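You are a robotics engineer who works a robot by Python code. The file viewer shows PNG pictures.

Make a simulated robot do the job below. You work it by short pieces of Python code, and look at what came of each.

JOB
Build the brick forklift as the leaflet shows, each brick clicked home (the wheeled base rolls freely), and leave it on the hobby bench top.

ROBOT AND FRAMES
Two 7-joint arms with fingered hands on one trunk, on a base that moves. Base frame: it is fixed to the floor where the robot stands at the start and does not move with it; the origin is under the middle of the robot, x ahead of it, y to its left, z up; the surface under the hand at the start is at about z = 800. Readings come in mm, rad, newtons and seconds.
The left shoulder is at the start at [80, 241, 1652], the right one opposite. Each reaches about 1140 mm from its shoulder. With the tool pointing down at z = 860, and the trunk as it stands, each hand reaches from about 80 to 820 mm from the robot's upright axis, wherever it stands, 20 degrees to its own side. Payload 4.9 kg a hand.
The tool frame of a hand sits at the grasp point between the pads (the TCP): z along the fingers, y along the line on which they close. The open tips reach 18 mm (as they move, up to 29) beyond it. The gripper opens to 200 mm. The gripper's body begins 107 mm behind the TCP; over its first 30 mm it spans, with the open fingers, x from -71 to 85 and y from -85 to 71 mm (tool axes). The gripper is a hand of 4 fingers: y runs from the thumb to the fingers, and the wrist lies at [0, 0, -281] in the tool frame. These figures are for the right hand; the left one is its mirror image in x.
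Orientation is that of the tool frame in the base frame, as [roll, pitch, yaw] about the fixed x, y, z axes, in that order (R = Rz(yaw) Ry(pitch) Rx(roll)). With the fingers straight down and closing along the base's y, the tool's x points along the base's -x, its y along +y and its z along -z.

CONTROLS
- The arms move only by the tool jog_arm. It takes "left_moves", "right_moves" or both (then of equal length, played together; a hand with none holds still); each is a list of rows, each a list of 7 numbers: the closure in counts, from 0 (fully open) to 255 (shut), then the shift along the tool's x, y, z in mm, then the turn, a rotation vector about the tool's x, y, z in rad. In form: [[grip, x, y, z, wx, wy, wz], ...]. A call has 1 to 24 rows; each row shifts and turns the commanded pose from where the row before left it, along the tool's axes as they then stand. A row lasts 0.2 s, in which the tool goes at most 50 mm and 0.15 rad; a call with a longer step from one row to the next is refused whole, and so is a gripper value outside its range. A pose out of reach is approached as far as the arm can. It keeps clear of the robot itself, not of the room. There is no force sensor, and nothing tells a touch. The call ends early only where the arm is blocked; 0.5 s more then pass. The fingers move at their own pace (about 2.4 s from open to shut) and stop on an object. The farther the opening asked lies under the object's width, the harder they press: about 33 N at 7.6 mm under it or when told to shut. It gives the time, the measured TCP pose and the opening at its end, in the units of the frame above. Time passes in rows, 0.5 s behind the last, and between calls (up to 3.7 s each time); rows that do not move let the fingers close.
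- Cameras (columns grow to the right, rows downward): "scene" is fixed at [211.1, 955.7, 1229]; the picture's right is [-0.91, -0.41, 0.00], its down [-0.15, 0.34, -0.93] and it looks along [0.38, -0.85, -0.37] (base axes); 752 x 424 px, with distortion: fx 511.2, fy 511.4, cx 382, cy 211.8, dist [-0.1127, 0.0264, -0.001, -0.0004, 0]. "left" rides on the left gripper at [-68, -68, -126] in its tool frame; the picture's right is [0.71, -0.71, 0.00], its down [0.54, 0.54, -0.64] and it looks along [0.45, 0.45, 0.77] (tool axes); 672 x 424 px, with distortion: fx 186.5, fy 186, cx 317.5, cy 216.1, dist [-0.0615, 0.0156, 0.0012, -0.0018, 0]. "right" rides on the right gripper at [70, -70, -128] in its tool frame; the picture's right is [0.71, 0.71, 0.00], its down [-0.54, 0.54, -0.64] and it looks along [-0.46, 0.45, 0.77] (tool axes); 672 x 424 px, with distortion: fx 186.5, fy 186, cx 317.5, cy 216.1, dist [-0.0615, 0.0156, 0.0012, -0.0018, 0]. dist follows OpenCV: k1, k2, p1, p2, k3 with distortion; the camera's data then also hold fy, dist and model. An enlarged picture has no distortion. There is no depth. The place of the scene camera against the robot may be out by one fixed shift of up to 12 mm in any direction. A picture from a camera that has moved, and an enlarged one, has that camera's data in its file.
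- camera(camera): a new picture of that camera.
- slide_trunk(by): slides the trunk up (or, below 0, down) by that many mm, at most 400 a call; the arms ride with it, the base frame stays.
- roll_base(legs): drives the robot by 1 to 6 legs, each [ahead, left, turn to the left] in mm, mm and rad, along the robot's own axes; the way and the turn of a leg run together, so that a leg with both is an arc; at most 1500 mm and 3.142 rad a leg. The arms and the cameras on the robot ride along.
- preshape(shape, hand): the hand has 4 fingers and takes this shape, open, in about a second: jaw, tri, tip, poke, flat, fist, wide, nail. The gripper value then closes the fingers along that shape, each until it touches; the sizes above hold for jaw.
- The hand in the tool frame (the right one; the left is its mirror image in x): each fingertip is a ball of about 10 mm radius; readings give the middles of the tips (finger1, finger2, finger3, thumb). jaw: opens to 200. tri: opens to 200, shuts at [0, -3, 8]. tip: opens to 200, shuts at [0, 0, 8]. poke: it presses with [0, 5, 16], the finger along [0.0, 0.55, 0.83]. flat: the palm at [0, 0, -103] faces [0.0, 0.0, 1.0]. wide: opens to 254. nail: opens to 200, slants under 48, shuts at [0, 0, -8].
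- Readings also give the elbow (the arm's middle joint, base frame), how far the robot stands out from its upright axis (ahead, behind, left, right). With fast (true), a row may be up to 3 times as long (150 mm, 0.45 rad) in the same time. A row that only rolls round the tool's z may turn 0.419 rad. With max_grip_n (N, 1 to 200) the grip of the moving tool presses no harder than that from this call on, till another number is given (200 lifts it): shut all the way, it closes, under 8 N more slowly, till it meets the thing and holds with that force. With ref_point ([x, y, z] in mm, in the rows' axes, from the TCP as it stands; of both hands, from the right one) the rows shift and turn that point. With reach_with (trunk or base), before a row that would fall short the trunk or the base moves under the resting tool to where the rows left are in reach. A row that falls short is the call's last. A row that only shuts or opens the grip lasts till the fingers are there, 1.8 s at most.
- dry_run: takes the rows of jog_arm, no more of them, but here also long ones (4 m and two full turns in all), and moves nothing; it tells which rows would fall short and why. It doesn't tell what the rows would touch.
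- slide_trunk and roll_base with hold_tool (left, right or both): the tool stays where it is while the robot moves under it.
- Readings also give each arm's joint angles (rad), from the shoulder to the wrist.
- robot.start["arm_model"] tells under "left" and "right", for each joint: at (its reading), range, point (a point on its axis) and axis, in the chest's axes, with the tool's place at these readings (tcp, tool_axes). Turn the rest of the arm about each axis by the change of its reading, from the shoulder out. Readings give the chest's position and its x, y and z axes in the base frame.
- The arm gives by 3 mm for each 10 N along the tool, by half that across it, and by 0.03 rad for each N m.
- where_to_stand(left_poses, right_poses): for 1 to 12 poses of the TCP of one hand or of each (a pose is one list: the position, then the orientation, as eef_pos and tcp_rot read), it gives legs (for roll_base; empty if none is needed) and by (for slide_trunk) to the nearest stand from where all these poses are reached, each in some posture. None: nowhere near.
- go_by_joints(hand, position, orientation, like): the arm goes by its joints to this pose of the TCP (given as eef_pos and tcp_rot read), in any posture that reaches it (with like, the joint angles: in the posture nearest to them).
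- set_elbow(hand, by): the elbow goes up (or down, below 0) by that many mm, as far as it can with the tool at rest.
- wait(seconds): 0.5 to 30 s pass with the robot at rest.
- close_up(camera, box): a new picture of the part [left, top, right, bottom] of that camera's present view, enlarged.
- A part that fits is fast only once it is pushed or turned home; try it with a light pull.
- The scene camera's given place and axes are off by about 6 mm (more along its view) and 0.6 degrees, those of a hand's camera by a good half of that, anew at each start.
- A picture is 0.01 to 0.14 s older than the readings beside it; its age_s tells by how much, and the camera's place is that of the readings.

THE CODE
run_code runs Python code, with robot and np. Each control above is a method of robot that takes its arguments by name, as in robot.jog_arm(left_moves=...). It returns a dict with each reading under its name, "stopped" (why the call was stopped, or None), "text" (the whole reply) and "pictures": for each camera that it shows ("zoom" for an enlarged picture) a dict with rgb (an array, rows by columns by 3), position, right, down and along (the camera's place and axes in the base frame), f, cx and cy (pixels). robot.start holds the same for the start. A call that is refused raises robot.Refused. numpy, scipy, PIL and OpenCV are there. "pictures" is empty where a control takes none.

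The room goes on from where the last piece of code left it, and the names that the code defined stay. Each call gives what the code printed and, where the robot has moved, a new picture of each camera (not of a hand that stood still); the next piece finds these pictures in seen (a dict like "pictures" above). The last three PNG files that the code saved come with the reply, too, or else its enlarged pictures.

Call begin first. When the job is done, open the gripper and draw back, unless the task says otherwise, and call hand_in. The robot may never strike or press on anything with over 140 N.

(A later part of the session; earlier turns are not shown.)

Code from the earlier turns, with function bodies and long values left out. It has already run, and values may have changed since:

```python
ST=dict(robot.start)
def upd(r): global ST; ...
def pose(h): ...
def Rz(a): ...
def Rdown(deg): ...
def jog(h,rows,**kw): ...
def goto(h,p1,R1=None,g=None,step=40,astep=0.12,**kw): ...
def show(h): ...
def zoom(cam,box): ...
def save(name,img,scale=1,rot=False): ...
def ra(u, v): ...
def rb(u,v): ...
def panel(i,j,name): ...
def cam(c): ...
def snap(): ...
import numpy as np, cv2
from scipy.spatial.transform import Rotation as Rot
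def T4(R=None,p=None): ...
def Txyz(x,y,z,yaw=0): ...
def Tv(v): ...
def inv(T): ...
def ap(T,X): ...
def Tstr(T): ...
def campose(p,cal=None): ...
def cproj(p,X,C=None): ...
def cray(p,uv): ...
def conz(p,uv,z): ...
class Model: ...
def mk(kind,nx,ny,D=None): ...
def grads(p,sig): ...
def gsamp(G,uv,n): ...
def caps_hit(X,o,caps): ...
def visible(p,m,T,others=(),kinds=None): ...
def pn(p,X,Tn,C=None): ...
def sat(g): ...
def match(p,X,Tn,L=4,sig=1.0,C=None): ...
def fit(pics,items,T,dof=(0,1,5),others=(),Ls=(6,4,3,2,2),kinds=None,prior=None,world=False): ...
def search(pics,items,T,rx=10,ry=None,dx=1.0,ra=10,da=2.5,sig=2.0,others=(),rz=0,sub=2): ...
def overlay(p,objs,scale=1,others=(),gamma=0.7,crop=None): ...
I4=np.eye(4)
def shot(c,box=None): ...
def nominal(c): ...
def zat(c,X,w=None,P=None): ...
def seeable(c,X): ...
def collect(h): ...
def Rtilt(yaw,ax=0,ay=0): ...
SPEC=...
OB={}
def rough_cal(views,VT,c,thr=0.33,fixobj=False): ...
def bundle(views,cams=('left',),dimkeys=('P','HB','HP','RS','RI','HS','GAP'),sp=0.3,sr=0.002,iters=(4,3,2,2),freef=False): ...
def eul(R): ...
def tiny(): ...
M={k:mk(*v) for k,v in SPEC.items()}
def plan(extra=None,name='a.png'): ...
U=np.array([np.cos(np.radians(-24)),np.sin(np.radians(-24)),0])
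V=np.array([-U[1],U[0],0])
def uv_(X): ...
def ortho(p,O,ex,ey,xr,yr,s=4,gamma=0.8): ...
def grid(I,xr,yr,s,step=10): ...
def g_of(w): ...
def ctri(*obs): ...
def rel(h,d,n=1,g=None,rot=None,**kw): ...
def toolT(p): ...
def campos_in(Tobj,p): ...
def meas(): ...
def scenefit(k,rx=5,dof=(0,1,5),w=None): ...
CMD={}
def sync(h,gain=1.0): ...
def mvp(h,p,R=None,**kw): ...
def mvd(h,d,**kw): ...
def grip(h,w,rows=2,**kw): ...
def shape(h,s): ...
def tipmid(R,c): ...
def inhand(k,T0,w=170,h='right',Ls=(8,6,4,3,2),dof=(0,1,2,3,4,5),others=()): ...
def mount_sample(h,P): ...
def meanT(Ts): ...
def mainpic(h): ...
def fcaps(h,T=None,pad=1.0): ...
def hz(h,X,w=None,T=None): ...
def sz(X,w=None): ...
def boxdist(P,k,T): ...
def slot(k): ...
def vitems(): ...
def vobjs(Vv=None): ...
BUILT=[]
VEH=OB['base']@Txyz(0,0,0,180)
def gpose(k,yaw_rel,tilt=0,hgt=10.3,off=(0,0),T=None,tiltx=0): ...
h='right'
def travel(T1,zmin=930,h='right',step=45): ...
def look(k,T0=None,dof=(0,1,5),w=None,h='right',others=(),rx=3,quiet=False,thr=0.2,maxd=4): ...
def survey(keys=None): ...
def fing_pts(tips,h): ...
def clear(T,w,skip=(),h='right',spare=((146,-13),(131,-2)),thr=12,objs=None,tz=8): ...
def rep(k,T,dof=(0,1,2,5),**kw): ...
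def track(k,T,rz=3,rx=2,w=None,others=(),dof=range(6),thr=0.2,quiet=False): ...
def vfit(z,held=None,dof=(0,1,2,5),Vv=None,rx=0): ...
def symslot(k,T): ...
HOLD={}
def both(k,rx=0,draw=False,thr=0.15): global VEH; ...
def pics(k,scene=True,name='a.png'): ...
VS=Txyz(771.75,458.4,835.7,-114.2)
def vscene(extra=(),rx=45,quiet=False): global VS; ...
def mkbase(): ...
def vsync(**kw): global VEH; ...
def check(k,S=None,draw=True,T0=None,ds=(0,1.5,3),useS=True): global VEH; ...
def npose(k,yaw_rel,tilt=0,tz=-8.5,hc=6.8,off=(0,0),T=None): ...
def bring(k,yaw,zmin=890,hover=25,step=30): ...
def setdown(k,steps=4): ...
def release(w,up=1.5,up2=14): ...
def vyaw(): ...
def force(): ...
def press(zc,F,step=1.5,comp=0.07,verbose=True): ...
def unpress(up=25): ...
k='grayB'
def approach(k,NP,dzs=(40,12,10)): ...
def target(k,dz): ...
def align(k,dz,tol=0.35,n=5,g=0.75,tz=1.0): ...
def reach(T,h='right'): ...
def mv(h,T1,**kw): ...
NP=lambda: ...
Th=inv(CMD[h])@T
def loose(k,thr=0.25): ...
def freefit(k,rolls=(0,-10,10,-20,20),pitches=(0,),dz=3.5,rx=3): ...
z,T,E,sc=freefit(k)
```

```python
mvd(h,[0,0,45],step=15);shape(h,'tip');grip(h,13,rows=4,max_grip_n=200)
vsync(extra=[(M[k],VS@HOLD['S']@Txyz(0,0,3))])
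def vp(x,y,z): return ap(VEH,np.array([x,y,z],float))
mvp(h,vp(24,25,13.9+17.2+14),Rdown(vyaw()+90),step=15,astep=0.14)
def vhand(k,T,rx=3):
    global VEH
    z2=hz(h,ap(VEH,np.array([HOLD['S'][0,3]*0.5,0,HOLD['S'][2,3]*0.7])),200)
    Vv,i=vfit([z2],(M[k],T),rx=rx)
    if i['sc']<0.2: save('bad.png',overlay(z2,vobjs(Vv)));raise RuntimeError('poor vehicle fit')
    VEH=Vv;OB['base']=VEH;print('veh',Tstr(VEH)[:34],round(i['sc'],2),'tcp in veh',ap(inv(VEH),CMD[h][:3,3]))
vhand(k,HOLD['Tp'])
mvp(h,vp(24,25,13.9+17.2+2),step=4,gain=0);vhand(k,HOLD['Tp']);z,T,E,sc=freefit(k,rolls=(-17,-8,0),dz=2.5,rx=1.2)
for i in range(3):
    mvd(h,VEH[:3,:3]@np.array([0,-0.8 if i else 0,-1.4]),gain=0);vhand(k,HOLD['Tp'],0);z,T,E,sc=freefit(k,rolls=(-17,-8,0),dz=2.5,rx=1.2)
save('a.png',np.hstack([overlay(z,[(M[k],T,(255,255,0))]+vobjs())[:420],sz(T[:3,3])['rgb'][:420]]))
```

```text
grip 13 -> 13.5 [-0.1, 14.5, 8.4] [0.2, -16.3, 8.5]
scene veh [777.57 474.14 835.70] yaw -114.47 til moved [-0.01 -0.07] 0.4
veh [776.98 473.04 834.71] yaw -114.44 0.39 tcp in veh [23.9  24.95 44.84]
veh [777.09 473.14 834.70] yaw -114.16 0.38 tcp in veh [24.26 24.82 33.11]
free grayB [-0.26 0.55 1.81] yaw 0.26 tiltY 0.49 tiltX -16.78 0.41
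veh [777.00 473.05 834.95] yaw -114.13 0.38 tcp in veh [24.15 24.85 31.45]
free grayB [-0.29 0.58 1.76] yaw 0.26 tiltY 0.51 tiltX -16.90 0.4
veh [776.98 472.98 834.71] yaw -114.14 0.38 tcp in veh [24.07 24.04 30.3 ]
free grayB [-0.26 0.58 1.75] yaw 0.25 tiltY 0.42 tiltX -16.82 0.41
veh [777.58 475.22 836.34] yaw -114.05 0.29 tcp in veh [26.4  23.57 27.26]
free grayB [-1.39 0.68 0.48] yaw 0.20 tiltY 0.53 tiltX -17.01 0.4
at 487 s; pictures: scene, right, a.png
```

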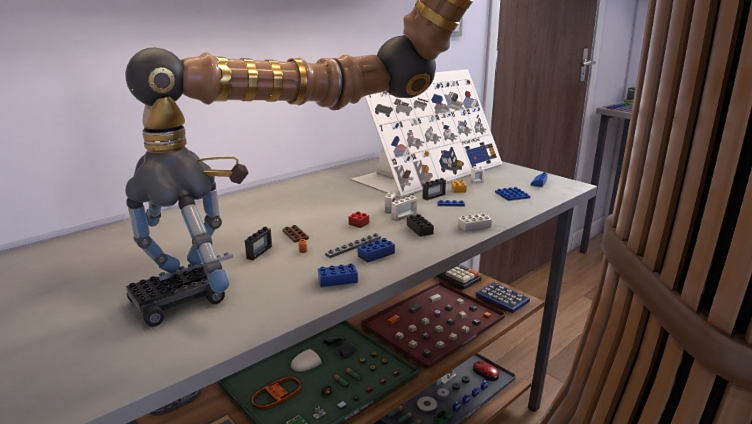

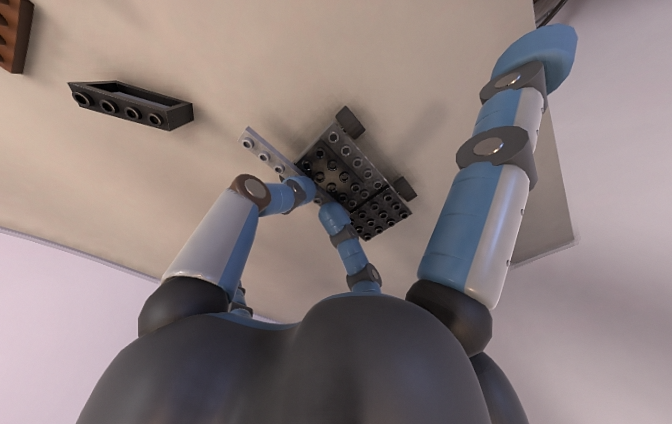

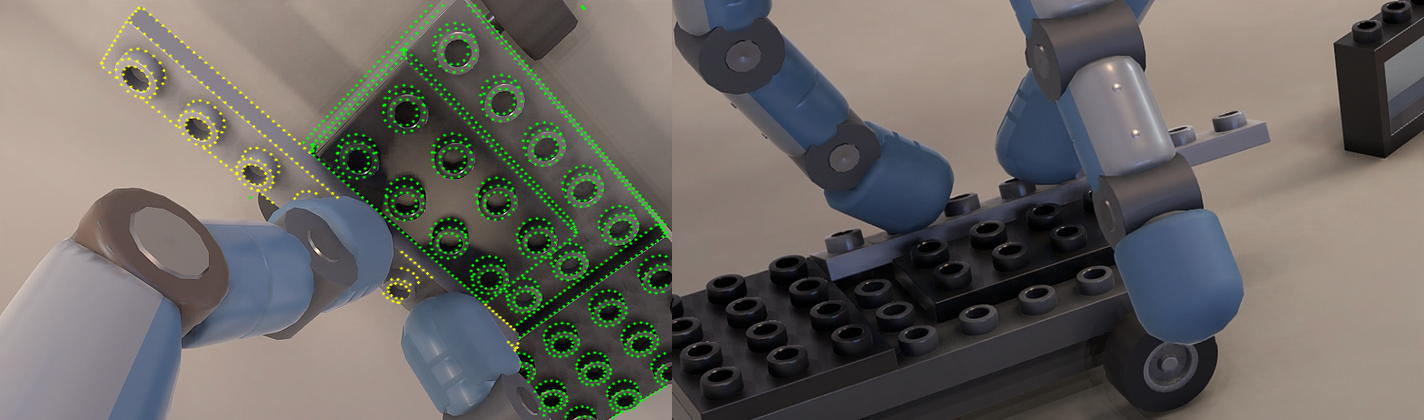

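```python
VEH[2,3]=834.5
vhand(k,HOLD['Tp'],4);z,T,E,sc=freefit(k,rolls=(-17,-8,0),dz=2.5,rx=1.8)
for i in range(3):
    mvd(h,VEH[:3,:3]@np.array([0,-0.7,-1.0]),gain=0);VEH[2,3]-=0.5;vhand(k,HOLD['Tp'],3);z,T,E,sc=freefit(k,rolls=(-17,-8,0),dz=2.5,rx=1.8);print(round(force()))
    if abs(E[2,1])<0.1:break
save('a.png',np.hstack([overlay(z,[(M[k],T,(255,255,0))]+vobjs())[:420],sz(T[:3,3])['rgb'][:420]]))
```

```text
veh [778.19 476.14 835.08] yaw -114.11 0.38 tcp in veh [27.46 23.42 28.53]
free grayB [-0.29 0.59 1.72] yaw 0.26 tiltY 0.46 tiltX -16.75 0.41
veh [777.78 476.67 834.45] yaw -114.12 0.37 tcp in veh [27.78 23.32 28.16]
free grayB [-0.26 0.56 1.81] yaw 0.21 tiltY 0.35 tiltX -16.79 0.42
-2
veh [778.07 477.21 833.72] yaw -114.12 0.38 tcp in veh [28.39 22.57 27.89]
free grayB [-0.27 0.56 1.82] yaw 0.24 tiltY 0.40 tiltX -16.85 0.4
4
veh [778.27 477.70 833.14] yaw -114.10 0.38 tcp in veh [28.93 21.88 27.47]
free grayB [-0.30 0.38 2.14] yaw 0.46 tiltY 0.85 tiltX -16.20 0.39
3
at 489 s; pictures: scene, a.png
```

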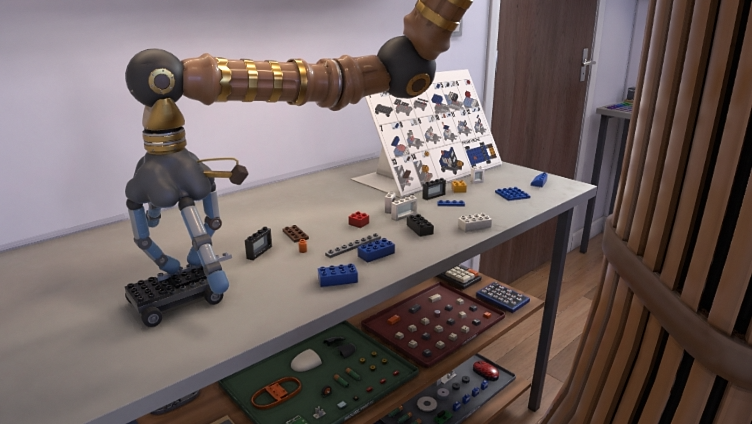

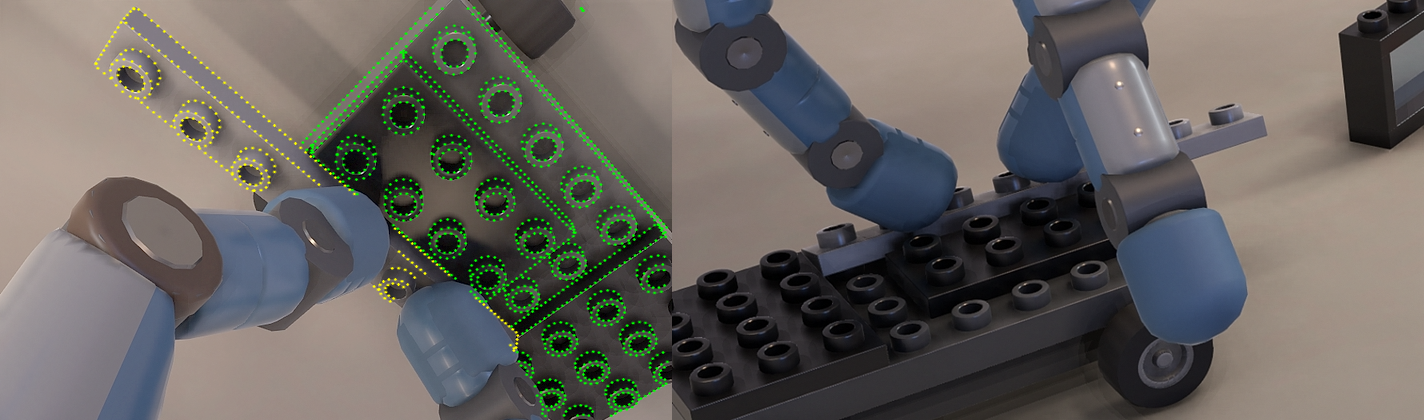

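```python
mvd(h,[0,0,5],step=0.7,gain=0);mvd(h,[0,0,10],step=4,gain=0.4);grip(h,29,rows=3)
vsync(extra=[(M[k],VS@HOLD['S']@Txyz(0,0,3))]);vhand(k,HOLD['Tp'])
mvp(h,vp(24,42,40),Rdown(vyaw()+90),step=6,gain=0);vhand(k,HOLD['Tp'])
mvp(h,vp(24,41,28.5),step=4,gain=0);vhand(k,HOLD['Tp']);z,T,E,sc=freefit(k,rolls=(-17,-8,0),dz=2.5,rx=1.8)
for i in range(7):
    mvd(h,VEH[:3,:3]@np.array([0,-1.1,-0.7]),gain=0);vhand(k,HOLD['Tp'],3);z,T,E,sc=freefit(k,rolls=(np.degrees(E[2,1]),-8,0),dz=2.5,rx=1.8)
    if abs(E[2,1])<0.07:break
save('a.png',np.hstack([overlay(z,[(M[k],T,(255,255,0))]+vobjs())[:420],sz(T[:3,3])['rgb'][:420]]))
```

```text
grip 29 -> 28.6 [-0.1, 24.0, 8.3] [-0.3, -23.9, 8.4]
scene veh [780.81 481.37 835.70] yaw -114.45 til moved [-7.93 -0.04] 0.38
veh [780.42 479.95 834.41] yaw -114.23 0.39 tcp in veh [31.99 20.18 41.04]
veh [779.44 479.95 834.75] yaw -114.42 0.4 tcp in veh [23.46 42.97 39.66]
veh [779.17 479.29 835.58] yaw -114.43 0.39 tcp in veh [23.28 40.98 27.66]
free grayB [-0.23 0.12 1.90] yaw 0.20 tiltY 0.37 tiltX -13.85 0.45
veh [779.51 480.40 835.36] yaw -114.43 0.4 tcp in veh [24.42 40.03 27.19]
free grayB [-0.20 0.17 1.94] yaw 0.21 tiltY 0.34 tiltX -13.85 0.43
veh [778.95 479.90 834.63] yaw -114.46 0.4 tcp in veh [23.73 39.25 27.22]
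free grayB [-0.22 0.19 1.87] yaw 0.24 tiltY 0.36 tiltX -13.84 0.43
veh [779.25 479.84 834.90] yaw -114.46 0.38 tcp in veh [23.8  37.84 26.25]
free grayB [-0.24 0.20 1.85] yaw 0.25 tiltY 0.37 tiltX -13.77 0.42
veh [779.57 479.76 835.01] yaw -114.48 0.39 tcp in veh [23.84 36.43 25.43]
free grayB [-0.23 0.19 1.98] yaw 0.26 tiltY 0.33 tiltX -13.77 0.42
veh [779.25 478.79 834.94] yaw -114.48 0.38 tcp in veh [22.83 35.22 24.81]
free grayB [-0.22 0.16 2.08] yaw 0.25 tiltY 0.28 tiltX -13.82 0.42
veh [778.59 478.96 834.69] yaw -114.91 0.38 tcp in veh [22.44 34.96 24.36]
free grayB [-0.18 0.14 2.17] yaw 0.25 tiltY 0.26 tiltX -13.84 0.43
veh [777.81 479.82 833.90] yaw -114.92 0.39 tcp in veh [22.89 34.93 24.44]
free grayB [-0.23 0.16 2.06] yaw 0.26 tiltY 0.32 tiltX -13.89 0.42
at 499 s; pictures: scene, right, a.png
```

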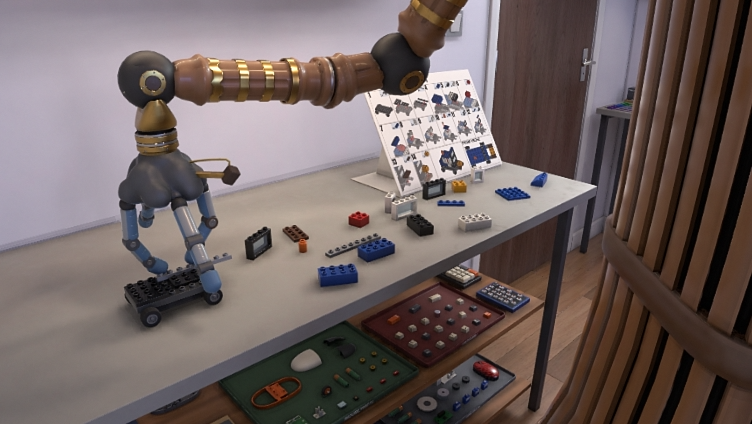

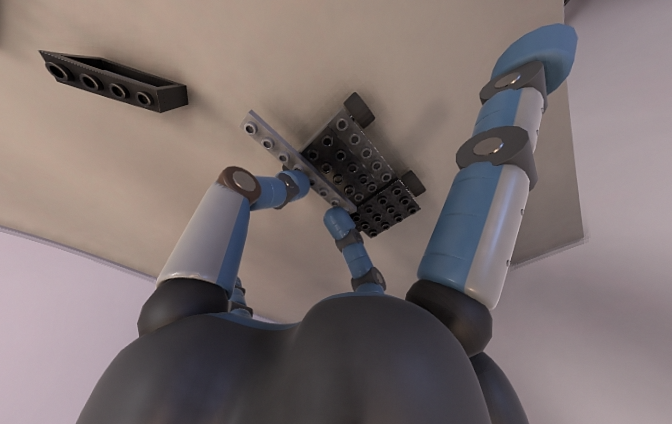

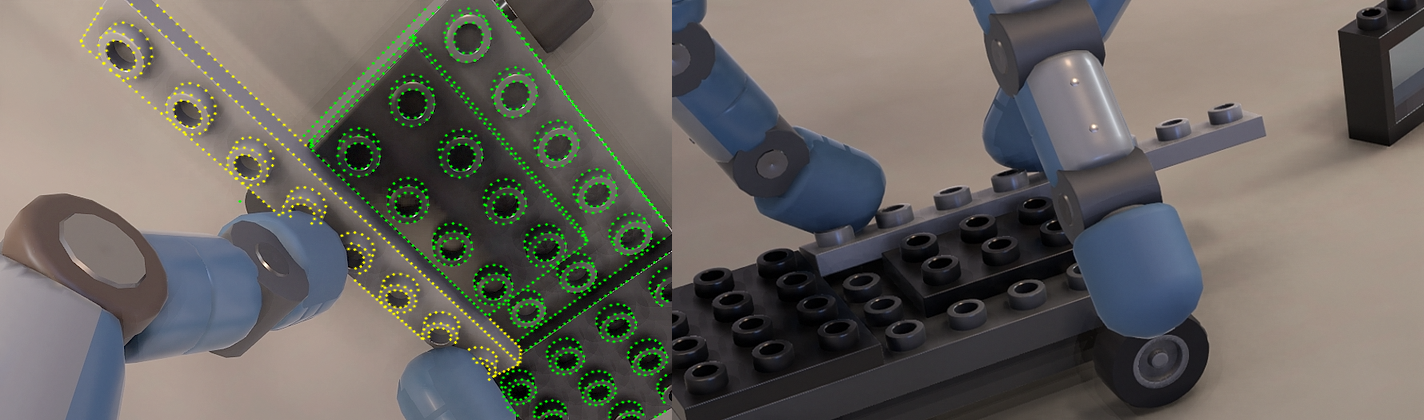

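```python
mvd(h,VEH[:3,:3]@np.array([0,2,4]),step=0.8,gain=0);mvd(h,[0,0,12],step=4,gain=0.4)
vsync(extra=[(M[k],VS@HOLD['S']@Txyz(0,0,3))]);vhand(k,HOLD['Tp'])
mvp(h,vp(24,24.5,38),Rdown(vyaw()+90),step=6,gain=0);vhand(k,HOLD['Tp'])
mvp(h,vp(24,24.5,30),step=3,gain=0);vhand(k,HOLD['Tp']);z,T,E,sc=freefit(k,rolls=(-14,-8,0),dz=2.,rx=1.8)
for i in range(7):
    mvd(h,VEH[:3,:3]@np.array([0.2,-0.4,-2.5]),step=1.3,gain=0);VEH[2,3]-=0 if i==0 else 1.5;vhand(k,HOLD['Tp'],3);z,T,E,sc=freefit(k,rolls=(np.degrees(E[2,1]),-8,0),dz=max(0,E[2,3]),rx=1.8);print('F',round(force()))
    if abs(E[2,1])<0.05 and E[2,3]<0.8:break
save('a.png',np.hstack([overlay(z,[(M[k],T,(255,255,0))]+vobjs())[:420],sz(T[:3,3])['rgb'][:420]]))
```

```text
scene veh [780.80 485.56 835.70] yaw -115.97 til moved [-3.81 -1.75] 0.37
veh [780.10 484.49 835.02] yaw -115.95 0.4 tcp in veh [27.19 37.45 39.43]
veh [780.50 484.21 835.22] yaw -116.29 0.39 tcp in veh [23.78 24.17 37.8 ]
veh [780.24 484.18 835.30] yaw -116.27 0.39 tcp in veh [23.87 24.71 29.92]
free grayB [-0.34 0.26 1.63] yaw 0.35 tiltY 0.69 tiltX -13.68 0.43
veh [778.69 482.99 835.02] yaw -115.79 0.39 tcp in veh [22.52 24.98 27.7 ]
free grayB [-0.28 0.27 1.71] yaw 0.34 tiltY 0.66 tiltX -13.75 0.42
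F 2
veh [779.42 483.12 833.48] yaw -115.74 0.38 tcp in veh [23.18 23.96 26.74]
free grayB [-0.33 0.28 1.65] yaw 0.37 tiltY 0.71 tiltX -12.89 0.43
F 5
veh [779.34 482.78 831.64] yaw -115.71 0.39 tcp in veh [23.05 23.47 26.07]
free grayB [-0.24 0.23 1.57] yaw 0.30 tiltY 0.64 tiltX -9.75 0.45
F 8
veh [778.98 482.33 829.66] yaw -115.68 0.38 tcp in veh [22.7  23.19 25.55]
free grayB [-0.17 0.19 1.53] yaw 0.28 tiltY 0.09 tiltX -6.95 0.45
F 19
veh [779.44 481.96 828.97] yaw -115.67 0.38 tcp in veh [22.76 22.21 23.75]
free grayB [-0.11 0.28 -0.27] yaw 0.23 tiltY 0.08 tiltX 0.09 0.45
F 21
at 508 s; pictures: scene, right, a.png
```

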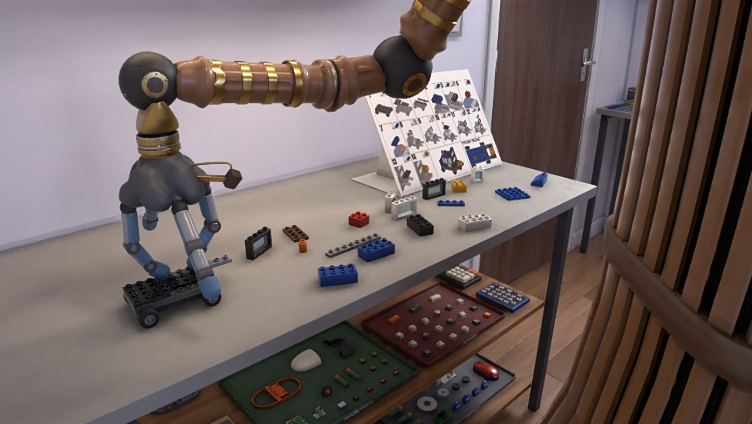

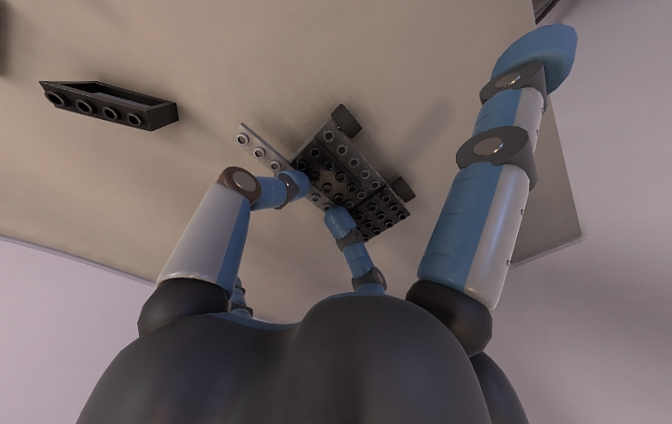

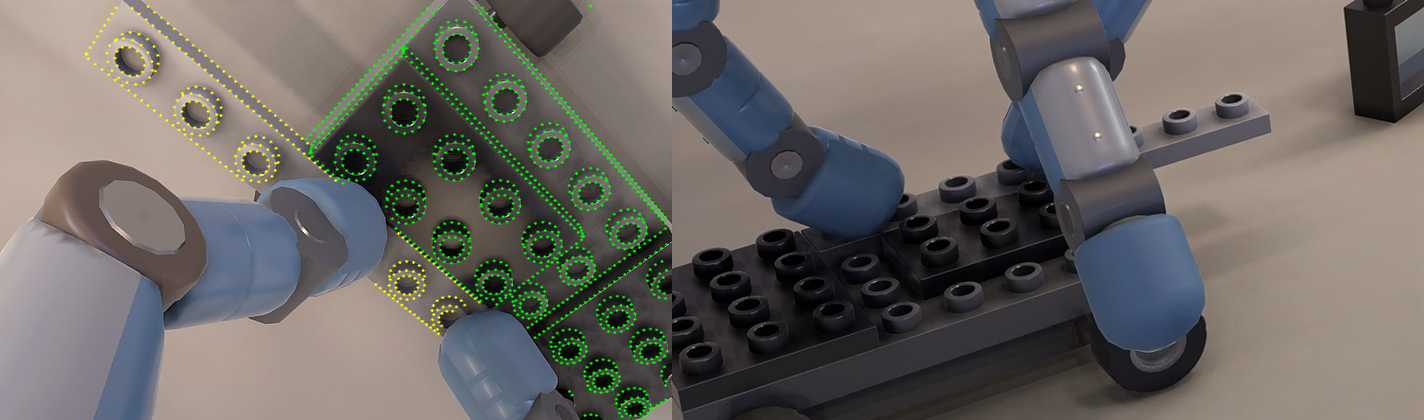

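```python
mvd(h,[0,0,-3.5],step=1.3,gain=0);print(round(force()));HOLD['comp']=np.zeros(3)
unpress();grip(h,90);T=check(k)
BUILT.append(k);del OB[k]
for off in(8,-8,24): print(off,clear(npose('grayA',-180,off=(off,0),hc=13.2,tz=-8),24,('grayA',),tz=-8,spare=((146,-13),(127,0)),thr=20))
for kk in('blueA','blueB','wht24','blk24'):
    for yr in(90,-90): print(kk,yr,round(np.degrees(np.arctan2(OB[kk][1,0],OB[kk][0,0]))+yr),clear(gpose(kk,yr,0,12.5),76,(kk,),spare=((146,-13),(131,-2),(116,6))))
```

```text
26
grip 90 -> 89.3 [0.3, 54.8, 8.9] [0.6, -54.9, 8.4]
  hand grayB err [0.00 0.04 0.07] yaw 0.18 tiltY -0.12 tiltX -0.91 sc 0.46 0.39 veh [779.77 481.86 834.57] yaw -115.83
  scene grayB err [-0.04 0.01 0.00] yaw 0.38 tiltY 0.05 tiltX -0.05 sc 0.38 0.38 veh [779.59 482.96 835.70] yaw -115.92
8 {'s+:table': -5.2, 's-:blk24': -1.1, 's-:table': -5.2, 't:blueA': -13.0}
-8 {'s+:table': -5.2, 's-:blk24': -11.3, 's-:table': -5.2, 't:blueA': -13.0}
24 {'s+:table': -5.2, 's-:blk24': 13.9, 's-:table': -5.2, 't:blueA': -11.4}
blueA 90 152 {'s+:table': 4.0}
blueA -90 -28 {'s-:table': 4.0}
blueB 90 129 {'s+:grayA': 2.6, 's+:table': 4.1}
blueB -90 -51 {'s-:grayA': 2.6, 's-:table': 4.1}
wht24 90 136 {'s+:blue14': 1.0, 's+:table': 4.0}
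wht24 -90 -44 {'s-:blue14': 1.0, 's-:table': 4.0}
blk24 90 47 {'s+:wht24': 1.4, 's+:table': 4.0, 's-:grayA': -4.7, 's-:table': 4.0, 't:wwin4': -5.9}
blk24 -90 -133 {'s+:grayA': -4.7, 's+:table': 4.0, 'f:wwin4': -5.9, 's-:wht24': 1.4, 's-:table': 4.0}
at 516 s; pictures: scene, right, a.png
```

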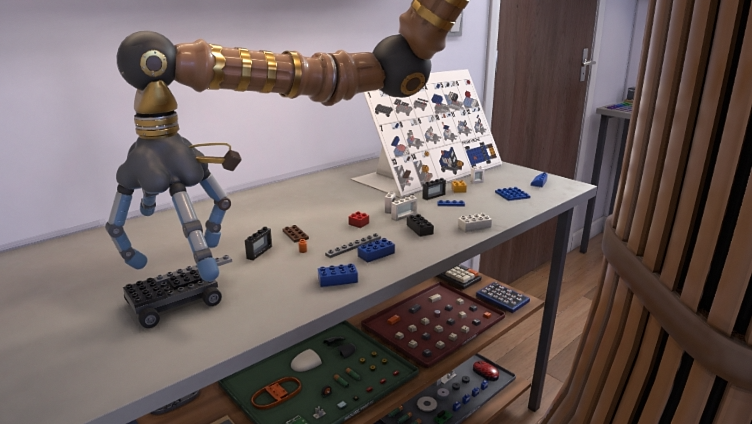

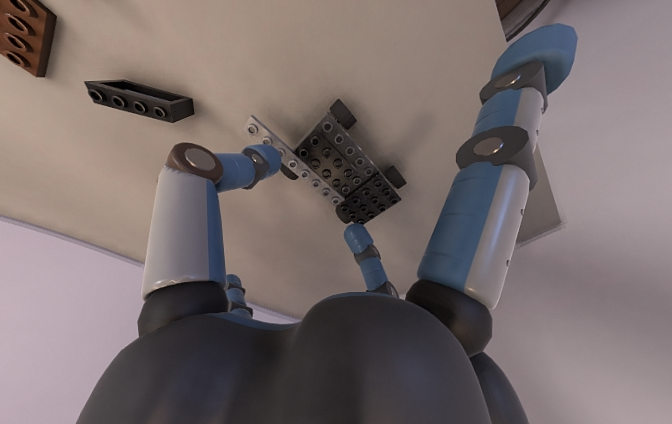

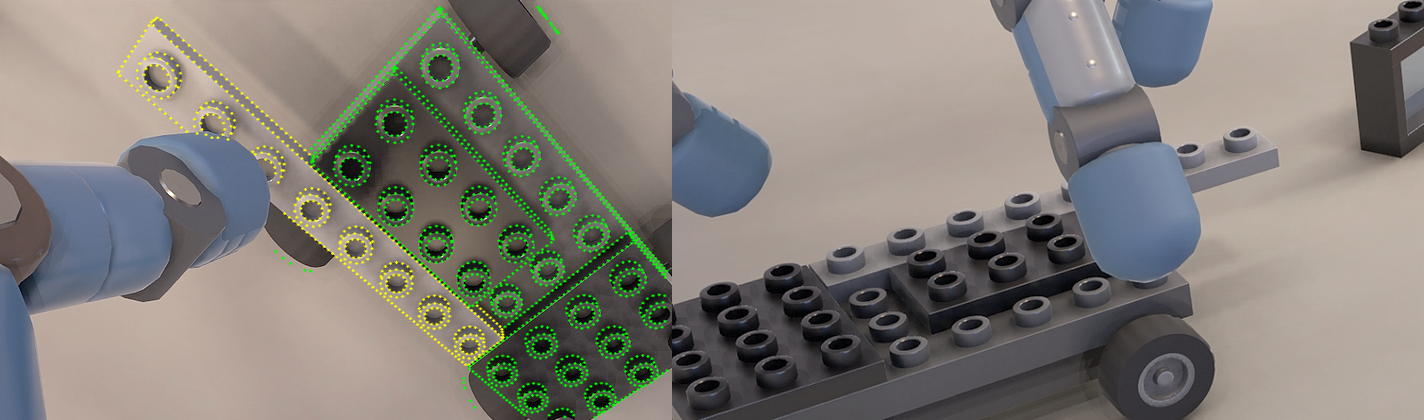

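```python
k='grayA'
for off in(40,44,48): print(off,clear(npose(k,-180,off=(off,0)),24,(k,),tz=-8,spare=((146,-13),(127,0)),thr=20))
mvd(h,[0,0,30],step=15);shape(h,'nail');grip(h,24,rows=4)
NP=lambda:npose(k,-180,off=(42,0))
z,T=approach(k,NP,(45,12,9))
mv(h,T4(None,[0,0,0.3])@NP(),step=3,gain=0);z,T=rep(k,T)
grip(h,0,rows=3,max_grip_n=7);z,T=rep(k,T,(0,1,2,5),thr=0.1);Th=inv(CMD[h])@T
mvd(h,[0,0,8],n=3,gain=0);z,T=track(k,CMD[h]@Th,rz=5,thr=0);Th=inv(CMD[h])@T
mvd(h,[0,0,8],n=3,gain=0);z,T=track(k,CMD[h]@Th,rz=5,thr=0);print(ST['right_fingertips'],T[2,3]);Th=inv(CMD[h])@T
save('a.png',np.hstack([overlay(z,[(M[k],T)])[:420],sz(T[:3,3])['rgb'][:420]]))
```

```text
40 {'s+:table': -10.5, 's-:table': -10.5, 't:blueA': 4.5}
44 {'s+:table': -10.5, 'f:orange': 17.3, 's-:table': -10.5, 't:blueA': 8.5}
48 {'s+:table': -10.5, 'f:orange': 13.3, 's-:table': -10.5, 't:blueA': 12.5, 't:blueB': 20.0}
grip 24 -> 24.2 [0.3, 22.5, -8.3] [0.1, -21.9, -7.9]
right [637.8 212.  845.9] [  -0.21    0.   -112.62] open 24.2 q [ 1.43 -0.5  -0.81  2.08 -0.36 -1.71  0.08] t 526.1
grayA [617.49 175.33 802.96] yaw 66.94 tiltY 0.00 tiltX 0.00 | tool [41.94 -3.04 -42.97] yaw 179.69 tiltY -0.00 tiltX -0.06 0.46
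grayA [619.58 174.60 803.15] yaw 67.15 tiltY 0.00 tiltX 0.00 | tool [41.85 2.21 -10.11] yaw -179.79 tiltY 0.00 tiltX 0.00 0.41
grayA [619.05 175.86 802.76] yaw 66.88 tiltY 0.00 tiltX 0.00 | tool [41.04 -0.99 -7.69] yaw 179.73 tiltY 0.00 tiltX 0.00 0.42
801.4 in tool [42.77 0.24 1.17] yaw -179.81 tiltY 0.00 tiltX 0.00 [0.3, 22.5, -8.3] [0.1, -21.9, -7.9] 24.9
grip 0 -> 14.1 [-0.2, 15.8, -8.9] [-0.3, -14.5, -8.5]
801.4 in tool [42.88 -0.31 1.98] yaw -179.81 tiltY 0.00 tiltX 0.00 [-0.2, 15.8, -8.9] [-0.3, -14.5, -8.5] 14.1
t531.2 z809.4 grayA in tool [42.95 -0.45 -2.08] yaw 179.53 tiltY -0.09 tiltX -0.14 0.45 9.2
t532.2 z817.4 grayA in tool [42.93 -0.46 -2.06] yaw 179.50 tiltY -0.11 tiltX -0.24 0.45 9.2
[[114.9, -0.2, 6.1], [0.6, 14.6, -7.8], [-121.9, -0.2, 3.6], [0.4, -14.1, -8.5]] 815.3029148940809
at 532 s; pictures: scene, right, a.png
```

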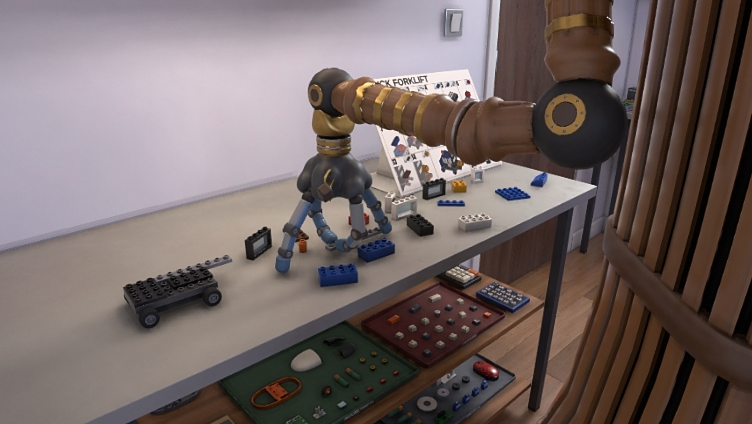

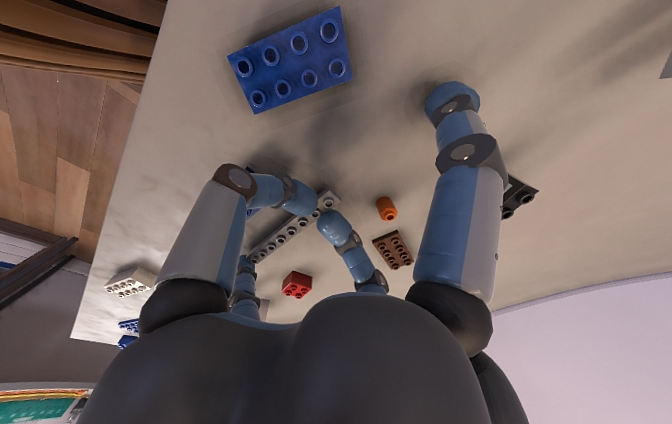

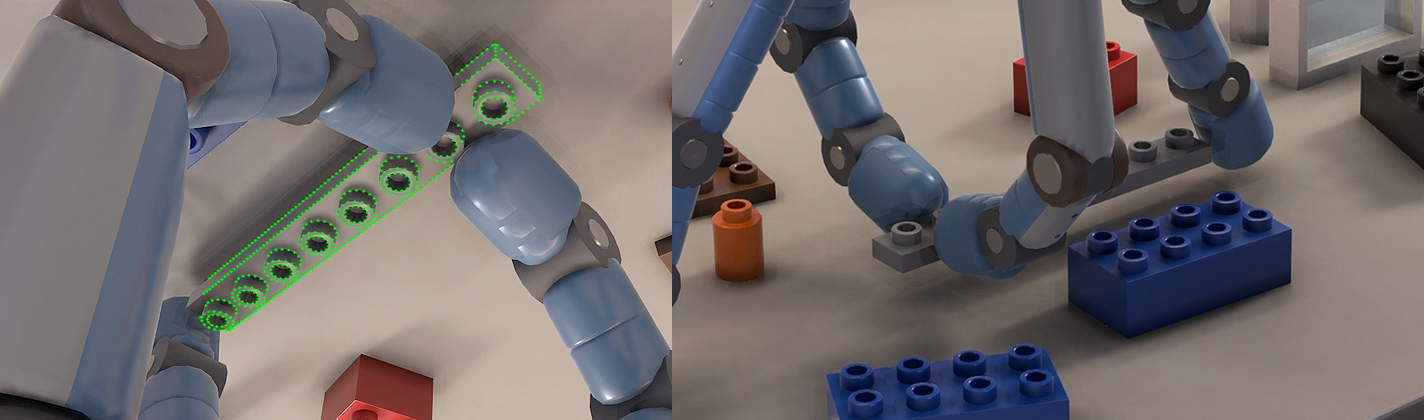

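```python
HOLD['T']=Th
def putdown(k,Tp,w,zmin=885,extra=0.3):
    G=Tp@inv(HOLD['T'])
    travel(T4(None,[0,0,18])@G,zmin=zmin,step=30);z,T=track(k,CMD[h]@HOLD['T']);HOLD['T']=inv(CMD[h])@T;G=Tp@inv(HOLD['T'])
    mv(h,T4(None,[0,0,-extra])@G,step=3,gain=0);z,T=track(k,CMD[h]@HOLD['T'])
    grip(h,w,rows=3);mvd(h,[0,0,12],step=6,gain=0.3)
    OB[k]=Txyz(T[0,3],T[1,3],802.6,np.degrees(np.arctan2(T[1,0],T[0,0])))
mvd(h,[0,0,30],step=10)
spot=U*715+V*385
putdown(k,Txyz(spot[0],spot[1],802.6,66),24)
NP=lambda:npose(k,-180,off=(8,0),hc=14.6,tz=-8)
mv(h,T4(None,[0,0,10])@NP(),step=10,gain=0);z,T=look(k,dof=(0,1,2,5),rx=5);OB[k]=T
mv(h,T4(None,[0,0,3])@NP(),step=4,gain=0);z,T=look(k,dof=(0,1,2,5));OB[k]=T
mv(h,NP(),step=2,gain=0);z,T=rep(k,T)
grip(h,0,rows=4,max_grip_n=4);z,T=rep(k,T,(0,1,2,5),thr=0.1);Th=inv(CMD[h])@T
mvd(h,[0,0,8],n=2,gain=0);z,T=track(k,CMD[h]@Th,rz=8,thr=0);print(ST['right_fingertips'],T[2,3]);Th=inv(CMD[h])@T
upd(robot.wait(seconds=3));z,T=track(k,CMD[h]@Th,rz=5,thr=0);print(ST['right_fingertips'],T[2,3]);Th=inv(CMD[h])@T
save('a.png',overlay(z,[(M[k],T)]))
```

```text
t538.2 z822.4 grayA in tool [42.74 -0.52 -2.49] yaw 179.56 tiltY -0.60 tiltX 0.11 0.4 9.2
t539.8 z804.3 grayA in tool [42.74 -0.51 -2.50] yaw 179.53 tiltY -0.60 tiltX -0.30 0.42 9.2
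grip 24 -> 23.7 [-0.1, 22.7, -8.1] [0.3, -22.2, -8.2]
grayA [809.01 60.93 803.69] yaw 66.22 tiltY 0.00 tiltX 0.00 | tool [8.29 -0.72 -15.51] yaw -179.75 tiltY 0.00 tiltX 0.00 0.44
grayA [810.23 60.60 803.82] yaw 66.41 tiltY 0.00 tiltX 0.00 | tool [7.81 1.24 -9.47] yaw -179.81 tiltY 0.00 tiltX 0.00 0.41
810.4 in tool [7.48 0.09 -7.11] yaw 179.69 tiltY 0.00 tiltX 0.00 [-0.1, 22.7, -8.1] [0.3, -22.2, -8.2] 23.7
grip 0 -> 0.7 [0.4, 11.1, -6.6] [-0.1, -10.9, -7.1]
810.4 in tool [7.48 -0.51 -7.09] yaw 179.82 tiltY 0.00 tiltX 0.00 [0.4, 11.1, -6.6] [-0.1, -10.9, -7.1] 0.7
t547.7 z818.4 grayA in tool [7.49 -0.36 -7.39] yaw 179.67 tiltY -0.16 tiltX -0.02 0.43 0.8
[[129.5, 0.5, 0.1], [0.4, 11.1, -6.6], [-128.2, -0.2, -0.1], [-0.1, -10.9, -7.1]] 811.0245495361559
t550.7 z818.4 grayA in tool [7.51 -0.37 -7.40] yaw 179.67 tiltY -0.15 tiltX 0.07 0.43 0.8
[[129.5, 0.5, 0.1], [0.4, 11.1, -6.6], [-128.2, -0.2, -0.1], [-0.1, -10.9, -7.1]] 811.0109202735582
at 551 s; pictures: scene, right, a.png
```

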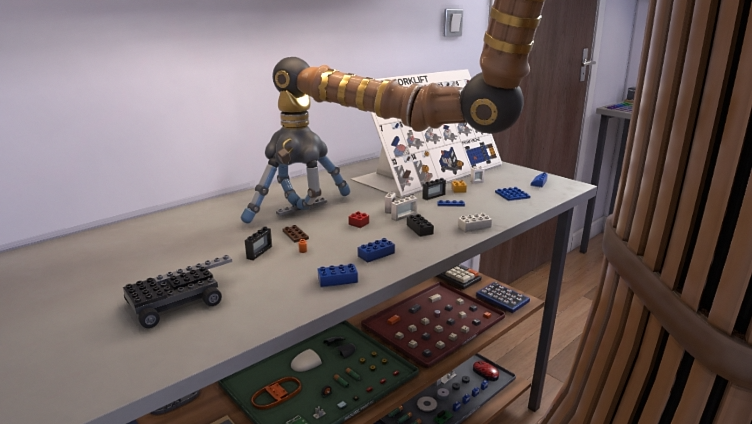

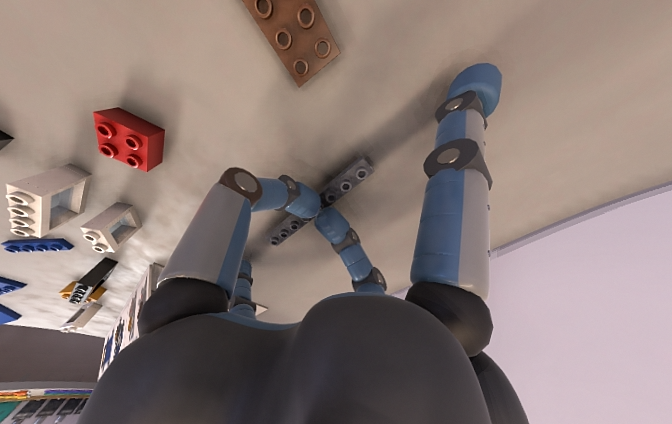

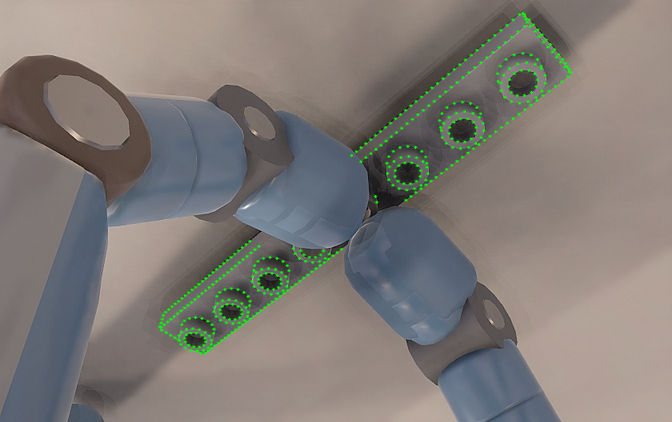

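```python
HOLD['T']=Th;HOLD['bias']=np.array([0.15,0.05,0])
mvd(h,[0,0,30],step=10)
bring(k,-114,hover=22,zmin=885,step=25)
align(k,12,1.0,1);align(k,8,0.5,3)
align(k,5.2,0.3,5)
align(k,3.8,0.3,1)
pics(k)
```

```text
scene veh [779.59 483.02 835.70] yaw -115.84 til moved [-0.01 -0.02] 0.41
right [742.2 456.2 863. ] [  -0.09   -0.11 -115.37] open 0.8 q [ 0.73  0.33 -1.17  1.66  0.31 -1.78  1.35] t 557.6
scene veh [779.66 482.92 835.70] yaw -115.96 til moved [0.06 0.11] 0.37
t558 z863.9 err(veh axes) [-1.04 1.42 21.06] yaw 0.21 tiltY 0.94 tiltX -0.67 | inhand [-7.45 -0.24  7.64] veh [778.28 481.54 834.92] 0.39 0.8
t559 z854.9 err(veh axes) [1.11 -0.47 11.96] yaw 0.07 tiltY 0.99 tiltX -0.70 | inhand [-7.45 -0.25  7.66] veh [779.22 482.11 834.94] 0.39 0.8
t559 z850.9 err(veh axes) [-0.23 0.11 7.84] yaw 0.09 tiltY 1.06 tiltX -0.70 | inhand [-7.38 -0.31  7.55] veh [779.   481.84 835.21] 0.4 0.8
t560 z848.3 err(veh axes) [-0.27 -0.14 5.28] yaw -0.45 tiltY 1.00 tiltX -0.75 | inhand [-7.44 -0.27  7.65] veh [778.77 481.61 835.03] 0.39 0.8
t560 z848.2 err(veh axes) [-0.14 -0.49 4.63] yaw 0.13 tiltY 1.01 tiltX -0.77 | inhand [-7.43 -0.27  7.65] veh [779.26 481.06 835.62] 0.39 0.8
t561 z848.6 err(veh axes) [0.99 0.28 5.40] yaw 0.11 tiltY 1.05 tiltX -0.70 | inhand [-7.41 -0.29  7.6 ] veh [779.38 482.02 835.33] 0.38 0.8
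t561 z848.5 err(veh axes) [1.00 0.27 5.36] yaw 0.11 tiltY 1.03 tiltX -0.72 | inhand [-7.42 -0.27  7.63] veh [779.57 482.58 835.19] 0.39 0.8
t562 z848.4 err(veh axes) [0.26 0.30 5.27] yaw 0.04 tiltY 0.95 tiltX -0.99 | inhand [-7.39 -0.39  7.49] veh [779.3  482.6  835.29] 0.39 0.8
t562 z846.9 err(veh axes) [0.06 -0.08 3.62] yaw -0.18 tiltY 0.72 tiltX -1.04 | inhand [-7.43 -0.31  7.52] veh [779.13 482.79 835.45] 0.39 0.8
at 562 s; pictures: scene, right, a.png
```

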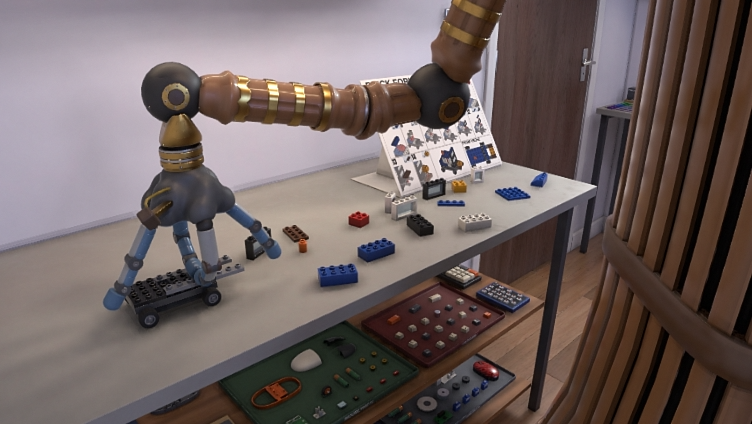

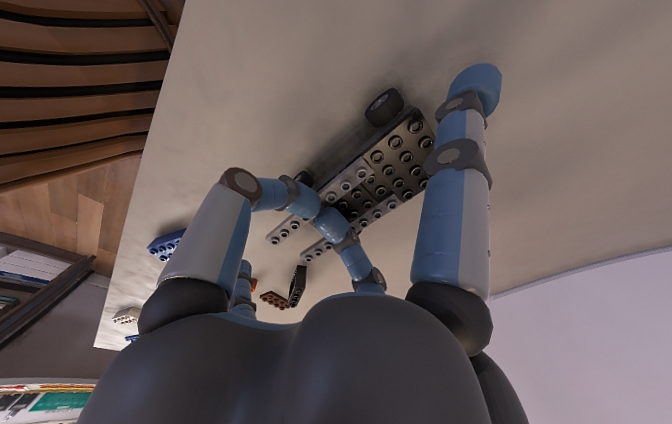

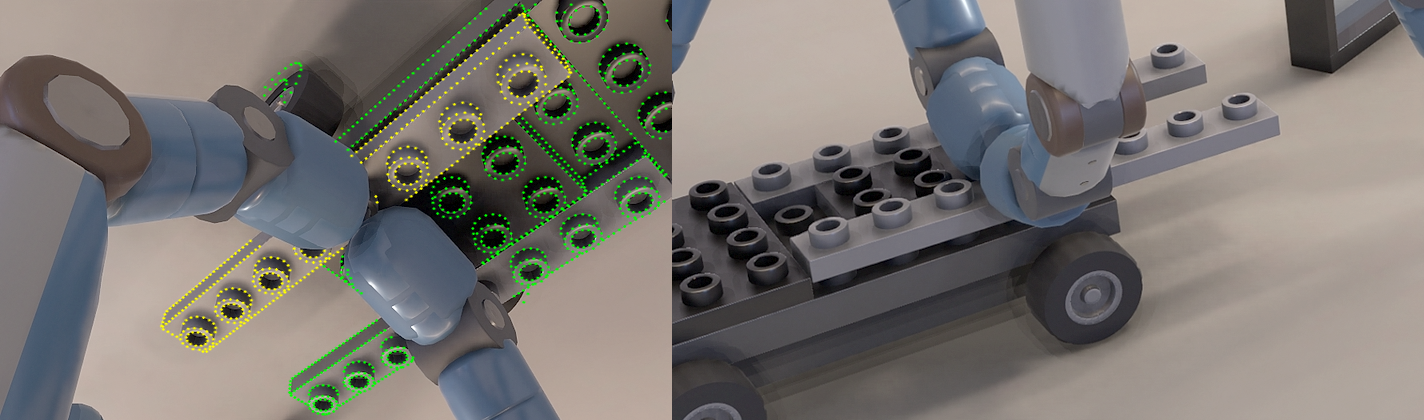

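```python
mvd(h,[0,0,-0.8],gain=0);both(k)
release(14,0)
vsync(extra=[(M[k],VS@HOLD['S']@Txyz(0,0,3))]);vhand(k,VEH@HOLD['S']@Txyz(0,0,3));z,T,E,sc=freefit(k)
assert sc>0.3 and np.hypot(*E[:2,3])<1.0
def pressat(k,x,y,ztop,w,yawrel,F,dz=3.3,newshape=True,rolls=(0,-10,10)):
    if newshape: mvd(h,[0,0,40],step=15);shape(h,'tip')
    grip(h,w,rows=4,max_grip_n=200)
    vsync(extra=[(M[k],VS@HOLD['S']@Txyz(0,0,dz))],quiet=True)
    mvp(h,vp(x,y,ztop+dz+17.2+16),Rdown(vyaw()+yawrel),step=15,astep=0.14);vhand(k,VEH@HOLD['S']@Txyz(0,0,dz))
    mvp(h,vp(x,y,ztop+dz+17.2+5),Rdown(vyaw()+yawrel),step=4,gain=0);vhand(k,VEH@HOLD['S']@Txyz(0,0,dz))
    mvp(h,vp(x,y,ztop+dz+17.2+3),step=3,gain=0)
    press(vp(x,y,ztop+17.2)[2],F)
    unpress();grip(h,90);T=check(k)
    E=HOLD['chk']['hand'][0];E2=HOLD['chk']['scene'][0]
    return abs(E[2,3])<0.5 and HOLD['chk']['hand'][1]>0.25
ok=pressat(k,24,-24,6.4,29,90,32);print(ok)
```

```text
t563 z846.1 err(veh axes) [0.07 -0.07 3.61] yaw -0.14 tiltY 0.80 tiltX -0.93 | inhand [-7.41 -0.29  7.55] veh [779.16 482.78 834.63] 0.39 0.8
grip 14 -> 14.0 [-0.9, 16.8, -7.8] [-0.1, -16.7, -7.3]
scene veh [780.14 483.27 835.70] yaw -115.66 til moved [-0.52  0.28] 0.38
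veh [779.20 482.85 835.56] yaw -115.76 0.4 tcp in veh [ 40.75 -23.75  24.52]
free grayA [0.21 0.14 3.05] yaw 0.06 tiltY 0.40 tiltX -1.87 0.47
grip 29 -> 28.7 [0.1, 22.7, 8.3] [-0.7, -23.5, 8.3]
veh [778.61 482.27 835.67] yaw -115.78 0.37 tcp in veh [ 23.64 -22.94  41.68]
veh [778.97 482.34 835.28] yaw -115.79 0.38 tcp in veh [ 24.22 -24.29  32.29]
press (z,F): [(862.9, 2), (860.3, 4), (859.3, 10), (857.7, 15), (857.4, 24), (857.7, 35)] drift u,v [-0.46 -2.47]
grip 90 -> 89.1 [-1.1, 55.3, 8.9] [-0.5, -55.4, 8.0]
  hand grayA err [-0.08 -0.02 -0.20] yaw -0.07 tiltY 0.00 tiltX -0.53 sc 0.46 0.39 veh [778.00 480.71 834.66] yaw -115.95
  scene grayA err [-0.05 0.02 0.04] yaw 0.22 tiltY 0.09 tiltX 0.85 sc 0.48 0.38 veh [778.88 481.88 835.70] yaw -116.00
True
at 589 s; pictures: scene, right, a.png
```

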